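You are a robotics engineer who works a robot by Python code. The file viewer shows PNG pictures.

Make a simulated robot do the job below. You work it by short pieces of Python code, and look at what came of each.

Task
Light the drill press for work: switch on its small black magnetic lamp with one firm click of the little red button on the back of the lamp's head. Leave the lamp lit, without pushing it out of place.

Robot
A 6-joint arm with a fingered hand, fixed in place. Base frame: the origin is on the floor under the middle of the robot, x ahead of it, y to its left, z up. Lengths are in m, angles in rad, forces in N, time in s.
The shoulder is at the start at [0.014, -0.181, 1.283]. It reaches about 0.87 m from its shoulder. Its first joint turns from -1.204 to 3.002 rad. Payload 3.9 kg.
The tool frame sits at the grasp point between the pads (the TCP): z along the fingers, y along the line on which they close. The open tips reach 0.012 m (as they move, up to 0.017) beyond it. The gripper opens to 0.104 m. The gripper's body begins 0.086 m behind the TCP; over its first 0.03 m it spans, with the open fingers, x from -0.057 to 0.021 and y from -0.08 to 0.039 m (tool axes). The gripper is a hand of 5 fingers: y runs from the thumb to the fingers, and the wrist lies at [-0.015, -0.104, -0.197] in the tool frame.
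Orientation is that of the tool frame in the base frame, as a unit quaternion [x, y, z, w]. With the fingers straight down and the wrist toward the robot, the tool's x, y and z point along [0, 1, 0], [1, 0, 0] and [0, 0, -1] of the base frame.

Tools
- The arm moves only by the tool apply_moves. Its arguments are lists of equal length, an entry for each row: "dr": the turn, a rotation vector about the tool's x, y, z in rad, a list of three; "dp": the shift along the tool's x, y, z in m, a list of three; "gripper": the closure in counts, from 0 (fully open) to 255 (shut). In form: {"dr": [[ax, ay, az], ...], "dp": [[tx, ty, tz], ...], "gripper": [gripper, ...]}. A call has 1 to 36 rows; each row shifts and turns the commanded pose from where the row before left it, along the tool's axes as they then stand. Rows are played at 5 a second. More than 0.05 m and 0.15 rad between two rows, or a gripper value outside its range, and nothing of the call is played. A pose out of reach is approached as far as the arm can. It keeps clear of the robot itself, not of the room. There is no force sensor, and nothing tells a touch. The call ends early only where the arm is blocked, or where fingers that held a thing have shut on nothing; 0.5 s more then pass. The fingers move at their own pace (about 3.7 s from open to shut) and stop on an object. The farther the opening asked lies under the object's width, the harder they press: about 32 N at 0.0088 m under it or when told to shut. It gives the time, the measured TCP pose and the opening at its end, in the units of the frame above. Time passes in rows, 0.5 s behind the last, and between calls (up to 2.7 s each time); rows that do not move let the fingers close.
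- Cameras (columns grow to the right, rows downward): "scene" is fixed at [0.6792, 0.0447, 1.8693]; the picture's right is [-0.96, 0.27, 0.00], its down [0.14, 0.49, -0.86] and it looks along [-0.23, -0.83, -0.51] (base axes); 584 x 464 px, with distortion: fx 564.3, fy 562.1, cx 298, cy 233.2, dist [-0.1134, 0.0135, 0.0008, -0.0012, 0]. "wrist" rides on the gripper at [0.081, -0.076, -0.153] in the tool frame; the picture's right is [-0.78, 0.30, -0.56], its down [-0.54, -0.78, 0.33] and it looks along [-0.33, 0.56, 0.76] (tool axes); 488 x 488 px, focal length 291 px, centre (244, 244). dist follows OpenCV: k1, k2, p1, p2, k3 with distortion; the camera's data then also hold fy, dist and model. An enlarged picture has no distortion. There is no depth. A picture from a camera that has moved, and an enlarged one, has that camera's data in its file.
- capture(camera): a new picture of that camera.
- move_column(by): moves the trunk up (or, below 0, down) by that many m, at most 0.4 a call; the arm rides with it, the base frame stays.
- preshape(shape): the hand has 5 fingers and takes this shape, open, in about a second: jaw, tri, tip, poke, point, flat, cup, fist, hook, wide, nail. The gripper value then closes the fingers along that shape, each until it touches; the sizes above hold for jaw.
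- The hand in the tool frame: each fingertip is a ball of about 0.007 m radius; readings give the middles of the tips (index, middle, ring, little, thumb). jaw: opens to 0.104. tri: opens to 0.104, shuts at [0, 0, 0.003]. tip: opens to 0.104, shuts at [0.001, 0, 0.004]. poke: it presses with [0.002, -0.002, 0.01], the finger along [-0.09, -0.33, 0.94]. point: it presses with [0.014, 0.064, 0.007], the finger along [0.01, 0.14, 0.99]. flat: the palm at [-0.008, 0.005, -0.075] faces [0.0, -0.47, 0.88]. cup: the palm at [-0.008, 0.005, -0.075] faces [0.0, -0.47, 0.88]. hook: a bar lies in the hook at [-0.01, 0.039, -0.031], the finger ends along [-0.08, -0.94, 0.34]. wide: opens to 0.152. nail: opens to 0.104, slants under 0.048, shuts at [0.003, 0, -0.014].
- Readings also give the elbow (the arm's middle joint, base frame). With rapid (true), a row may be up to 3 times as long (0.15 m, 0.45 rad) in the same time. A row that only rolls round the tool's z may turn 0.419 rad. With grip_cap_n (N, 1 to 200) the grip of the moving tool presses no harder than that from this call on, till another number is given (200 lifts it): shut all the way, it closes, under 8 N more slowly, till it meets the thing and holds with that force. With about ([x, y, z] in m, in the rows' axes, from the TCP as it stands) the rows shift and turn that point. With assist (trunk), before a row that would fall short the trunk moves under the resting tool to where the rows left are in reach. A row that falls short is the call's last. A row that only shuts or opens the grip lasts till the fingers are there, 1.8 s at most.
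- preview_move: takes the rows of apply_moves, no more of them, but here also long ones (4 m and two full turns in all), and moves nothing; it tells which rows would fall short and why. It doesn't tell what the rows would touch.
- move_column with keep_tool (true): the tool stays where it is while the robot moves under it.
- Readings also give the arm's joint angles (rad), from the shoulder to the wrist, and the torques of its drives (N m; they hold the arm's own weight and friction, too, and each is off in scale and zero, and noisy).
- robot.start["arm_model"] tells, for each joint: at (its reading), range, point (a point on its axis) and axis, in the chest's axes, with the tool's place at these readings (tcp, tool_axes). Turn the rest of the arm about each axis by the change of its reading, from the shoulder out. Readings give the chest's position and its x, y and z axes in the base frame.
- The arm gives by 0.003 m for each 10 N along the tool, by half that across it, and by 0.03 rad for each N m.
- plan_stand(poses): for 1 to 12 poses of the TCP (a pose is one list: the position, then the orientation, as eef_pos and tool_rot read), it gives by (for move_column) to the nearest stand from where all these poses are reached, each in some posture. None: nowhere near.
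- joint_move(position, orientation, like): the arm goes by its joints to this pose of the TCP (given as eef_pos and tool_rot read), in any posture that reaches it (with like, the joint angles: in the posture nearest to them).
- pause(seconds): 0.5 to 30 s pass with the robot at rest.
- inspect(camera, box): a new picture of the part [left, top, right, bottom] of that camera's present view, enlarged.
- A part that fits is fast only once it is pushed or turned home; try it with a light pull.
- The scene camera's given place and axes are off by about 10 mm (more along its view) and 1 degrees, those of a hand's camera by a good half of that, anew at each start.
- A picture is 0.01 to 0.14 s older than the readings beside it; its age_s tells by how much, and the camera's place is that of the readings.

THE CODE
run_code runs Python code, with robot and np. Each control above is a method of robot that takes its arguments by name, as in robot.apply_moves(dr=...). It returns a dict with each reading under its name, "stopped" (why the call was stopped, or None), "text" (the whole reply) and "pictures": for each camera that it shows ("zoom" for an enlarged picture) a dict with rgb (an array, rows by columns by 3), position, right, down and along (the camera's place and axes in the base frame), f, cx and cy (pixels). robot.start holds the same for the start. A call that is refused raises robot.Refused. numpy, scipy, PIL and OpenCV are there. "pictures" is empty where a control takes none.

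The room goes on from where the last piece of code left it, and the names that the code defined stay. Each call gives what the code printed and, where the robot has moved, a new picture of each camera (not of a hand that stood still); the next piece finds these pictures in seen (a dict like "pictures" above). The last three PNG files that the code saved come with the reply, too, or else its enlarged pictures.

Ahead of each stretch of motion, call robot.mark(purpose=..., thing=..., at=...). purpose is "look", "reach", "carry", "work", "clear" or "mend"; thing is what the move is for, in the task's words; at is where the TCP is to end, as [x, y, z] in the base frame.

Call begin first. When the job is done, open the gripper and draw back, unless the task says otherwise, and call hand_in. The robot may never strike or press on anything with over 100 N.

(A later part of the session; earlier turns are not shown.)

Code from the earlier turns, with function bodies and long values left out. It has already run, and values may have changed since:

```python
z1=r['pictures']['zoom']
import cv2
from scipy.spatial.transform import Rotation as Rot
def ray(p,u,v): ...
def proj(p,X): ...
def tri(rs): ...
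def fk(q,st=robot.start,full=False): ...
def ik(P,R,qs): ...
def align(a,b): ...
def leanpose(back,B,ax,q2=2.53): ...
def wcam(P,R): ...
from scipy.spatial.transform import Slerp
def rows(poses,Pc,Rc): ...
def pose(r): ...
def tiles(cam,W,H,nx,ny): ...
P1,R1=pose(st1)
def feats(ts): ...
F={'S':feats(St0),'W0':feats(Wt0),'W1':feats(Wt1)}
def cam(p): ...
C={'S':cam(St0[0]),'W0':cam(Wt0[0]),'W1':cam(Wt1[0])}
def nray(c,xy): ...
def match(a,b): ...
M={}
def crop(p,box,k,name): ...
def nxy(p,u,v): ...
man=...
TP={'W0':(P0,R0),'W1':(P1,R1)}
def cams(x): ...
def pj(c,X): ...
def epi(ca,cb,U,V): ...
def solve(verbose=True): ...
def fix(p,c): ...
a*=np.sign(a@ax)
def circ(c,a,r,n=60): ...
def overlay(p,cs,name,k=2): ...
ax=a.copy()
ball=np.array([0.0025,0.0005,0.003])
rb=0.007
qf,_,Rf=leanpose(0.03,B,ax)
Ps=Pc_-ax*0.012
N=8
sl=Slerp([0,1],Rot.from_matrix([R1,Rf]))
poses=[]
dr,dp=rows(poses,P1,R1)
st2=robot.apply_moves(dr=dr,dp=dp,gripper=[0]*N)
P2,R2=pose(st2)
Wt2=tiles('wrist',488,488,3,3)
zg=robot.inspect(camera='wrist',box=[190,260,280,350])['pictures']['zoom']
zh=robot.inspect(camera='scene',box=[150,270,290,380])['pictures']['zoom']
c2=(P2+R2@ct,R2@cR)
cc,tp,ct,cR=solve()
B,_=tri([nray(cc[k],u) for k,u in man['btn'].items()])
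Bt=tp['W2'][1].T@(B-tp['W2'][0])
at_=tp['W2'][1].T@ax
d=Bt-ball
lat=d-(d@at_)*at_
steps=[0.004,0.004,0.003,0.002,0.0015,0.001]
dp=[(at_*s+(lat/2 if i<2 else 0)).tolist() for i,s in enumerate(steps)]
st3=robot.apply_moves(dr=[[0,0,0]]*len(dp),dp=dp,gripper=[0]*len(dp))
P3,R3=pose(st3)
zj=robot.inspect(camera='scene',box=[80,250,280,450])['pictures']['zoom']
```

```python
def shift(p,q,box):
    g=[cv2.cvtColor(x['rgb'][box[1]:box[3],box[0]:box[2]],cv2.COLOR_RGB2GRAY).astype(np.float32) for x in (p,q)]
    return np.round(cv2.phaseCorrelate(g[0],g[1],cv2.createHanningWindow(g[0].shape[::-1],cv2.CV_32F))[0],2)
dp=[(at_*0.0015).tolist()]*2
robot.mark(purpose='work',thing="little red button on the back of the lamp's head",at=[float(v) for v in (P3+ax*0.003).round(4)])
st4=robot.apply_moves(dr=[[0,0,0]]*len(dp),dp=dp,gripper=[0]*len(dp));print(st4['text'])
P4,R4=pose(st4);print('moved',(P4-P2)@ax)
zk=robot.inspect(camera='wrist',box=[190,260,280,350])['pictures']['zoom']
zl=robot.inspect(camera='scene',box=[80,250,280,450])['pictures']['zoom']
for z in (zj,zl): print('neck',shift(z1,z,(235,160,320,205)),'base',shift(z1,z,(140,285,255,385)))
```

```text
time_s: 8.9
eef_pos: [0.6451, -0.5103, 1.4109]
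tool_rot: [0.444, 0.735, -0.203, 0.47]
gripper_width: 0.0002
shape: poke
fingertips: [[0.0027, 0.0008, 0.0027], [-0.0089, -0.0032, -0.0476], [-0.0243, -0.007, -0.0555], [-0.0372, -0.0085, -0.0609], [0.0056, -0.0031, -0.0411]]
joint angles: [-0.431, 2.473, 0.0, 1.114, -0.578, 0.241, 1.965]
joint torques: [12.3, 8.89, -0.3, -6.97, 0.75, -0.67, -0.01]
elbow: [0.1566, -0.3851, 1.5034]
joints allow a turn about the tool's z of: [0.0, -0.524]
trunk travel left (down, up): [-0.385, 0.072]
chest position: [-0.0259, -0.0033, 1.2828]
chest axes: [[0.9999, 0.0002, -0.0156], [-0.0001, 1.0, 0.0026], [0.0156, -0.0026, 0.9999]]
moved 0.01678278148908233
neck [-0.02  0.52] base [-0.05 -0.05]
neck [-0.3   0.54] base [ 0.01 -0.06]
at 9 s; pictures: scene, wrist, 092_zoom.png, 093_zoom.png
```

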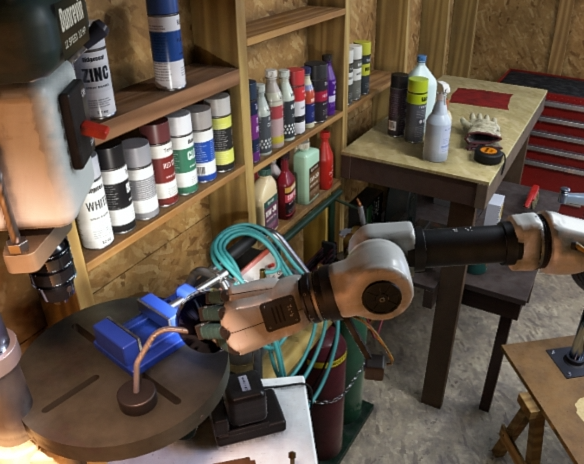

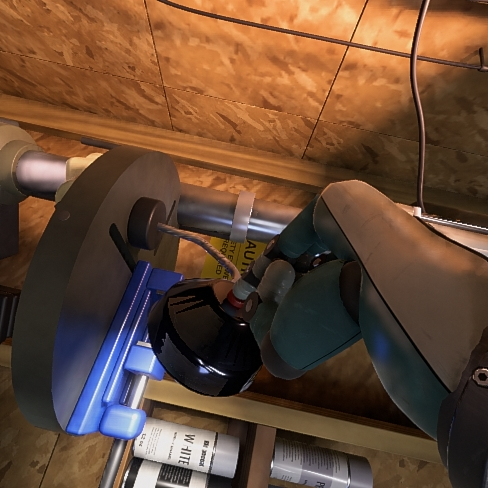

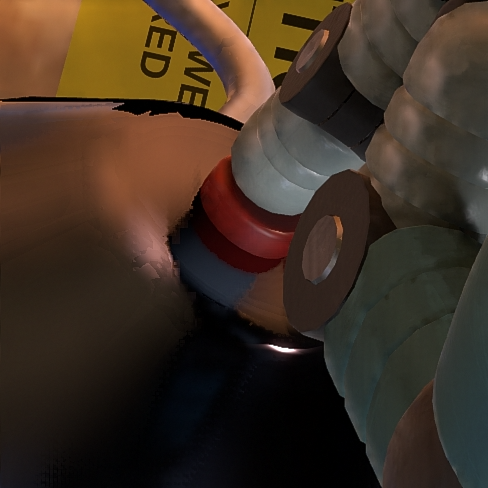

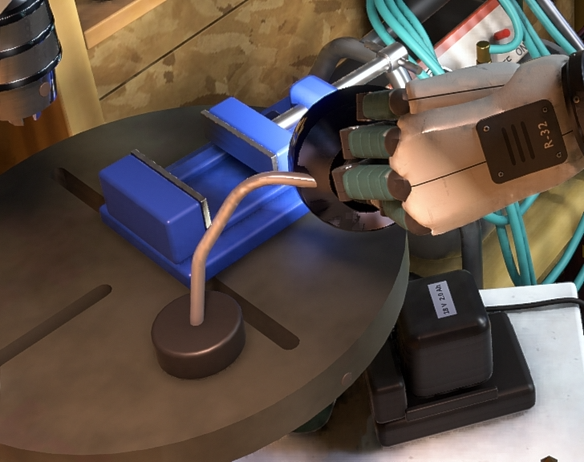

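```python
Pe=np.array([0.560,-0.440,1.463]);Re=R1
Pa=P4+ax*0.001
sl=Slerp([0,1],Rot.from_matrix([R4,Re]))
poses=[(Pa-ax*0.004,R4),(Pa-ax*0.013,R4)]
Pb=poses[-1][0]
for u in (0.17,0.36,0.55,0.72,0.86,0.96,1.0):
    poses.append(((1-u)**2*Pb+2*u*(1-u)*(Pb-ax*0.032)+u*u*Pe,sl(u).as_matrix()))
dr,dp=rows(poses,Pa,R4)
print(np.linalg.norm(dr,axis=1).round(3),np.linalg.norm(dp,axis=1).round(3))
pv=robot.preview_move(dr=dr,dp=dp,gripper=[0]*len(dp));print(pv['text'])
if 'every row is in reach' in pv['text']:
    robot.mark(purpose='work',thing="little red button on the back of the lamp's head",at=[float(v) for v in Pa.round(4)])
    st5=robot.apply_moves(dr=[[0,0,0]],dp=[(at_*0.001).tolist()],gripper=[0]);print(st5['eef_pos'],st5['joint torques'],st5['stopped'])
    zm=robot.inspect(camera='wrist',box=[190,260,280,350])['pictures']['zoom']
    robot.mark(purpose='clear',thing="magnetic lamp",at=[float(v) for v in Pe])
    st6=robot.apply_moves(dr=dr,dp=dp,gripper=[0]*len(dp));print(st6['text'])
    zn=robot.inspect(camera='scene',box=[80,250,280,450])['pictures']['zoom']
    print('neck',shift(z1,zn,(235,160,320,205)),'base',shift(z1,zn,(140,285,255,385)),'button',shift(z1,zn,(345,154,395,204)))
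```

```text
[0.    0.    0.064 0.071 0.071 0.064 0.053 0.038 0.015] [0.004 0.009 0.011 0.016 0.02  0.023 0.022 0.018 0.008]
every row is in reach
fingertips at the last pose, as now bent (base frame): [[0.562, -0.44, 1.46], [0.539, -0.423, 1.503], [0.535, -0.433, 1.518], [0.533, -0.439, 1.53], [0.539, -0.415, 1.489]]
[0.645, -0.5105, 1.4109] [12.12, 8.16, -0.2, -7.47, 0.57, -0.5, -0.09] None
time_s: 11.9
eef_pos: [0.5611, -0.4406, 1.4623]
tool_rot: [0.545, 0.757, -0.1, 0.347]
gripper_width: 0.0002
shape: poke
fingertips: [[0.0028, -0.002, 0.0019], [-0.0089, -0.0032, -0.0476], [-0.0243, -0.007, -0.0555], [-0.0372, -0.0085, -0.0609], [0.0056, -0.0031, -0.0411]]
joint angles: [-0.14, 2.524, 0.0, 1.257, -0.672, 0.574, 2.41]
joint torques: [10.78, 10.49, -0.13, -6.3, 0.88, -0.78, 0.14]
elbow: [0.0803, -0.3738, 1.5456]
joints allow a turn about the tool's z of: [0.175, -0.524]
trunk travel left (down, up): [-0.385, 0.072]
chest position: [-0.0254, -0.0042, 1.2828]
chest axes: [[0.9999, 0.0001, -0.0154], [0.0, 1.0, 0.0035], [0.0154, -0.0035, 0.9999]]
neck [-0.34  0.59] base [-0.03 -0.1 ] button [-0.    0.01]
at 12 s; pictures: scene, wrist, 097_zoom.png, 099_zoom.png
```

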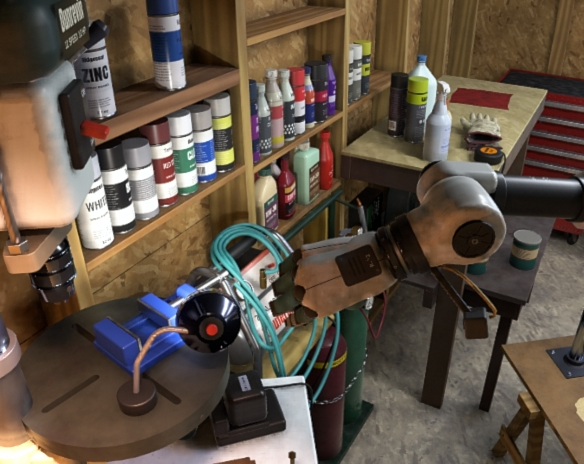

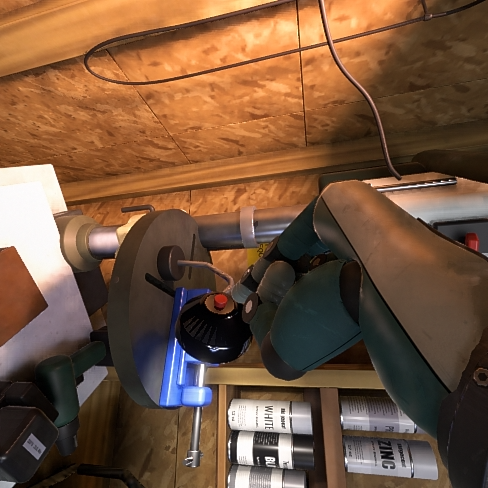

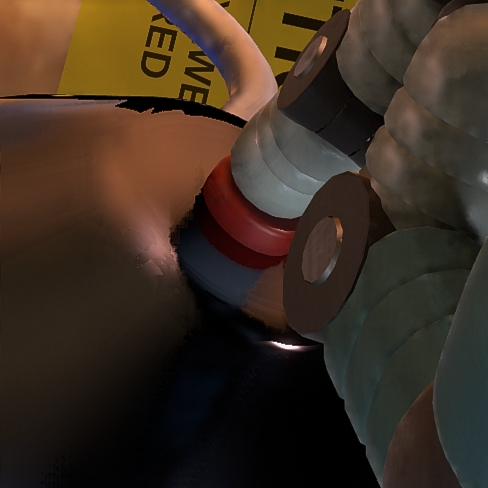

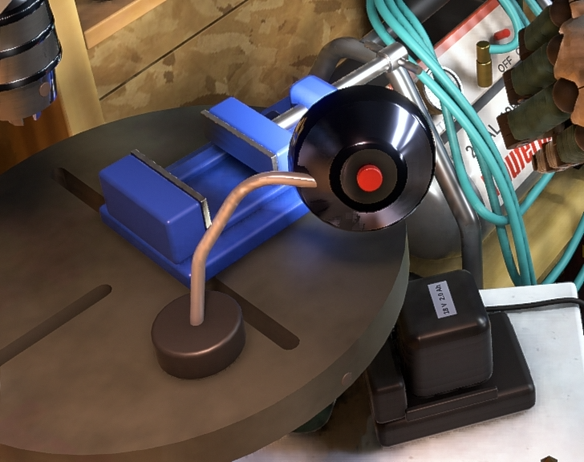

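Request:
hand_in()

```text
Handed in.
```

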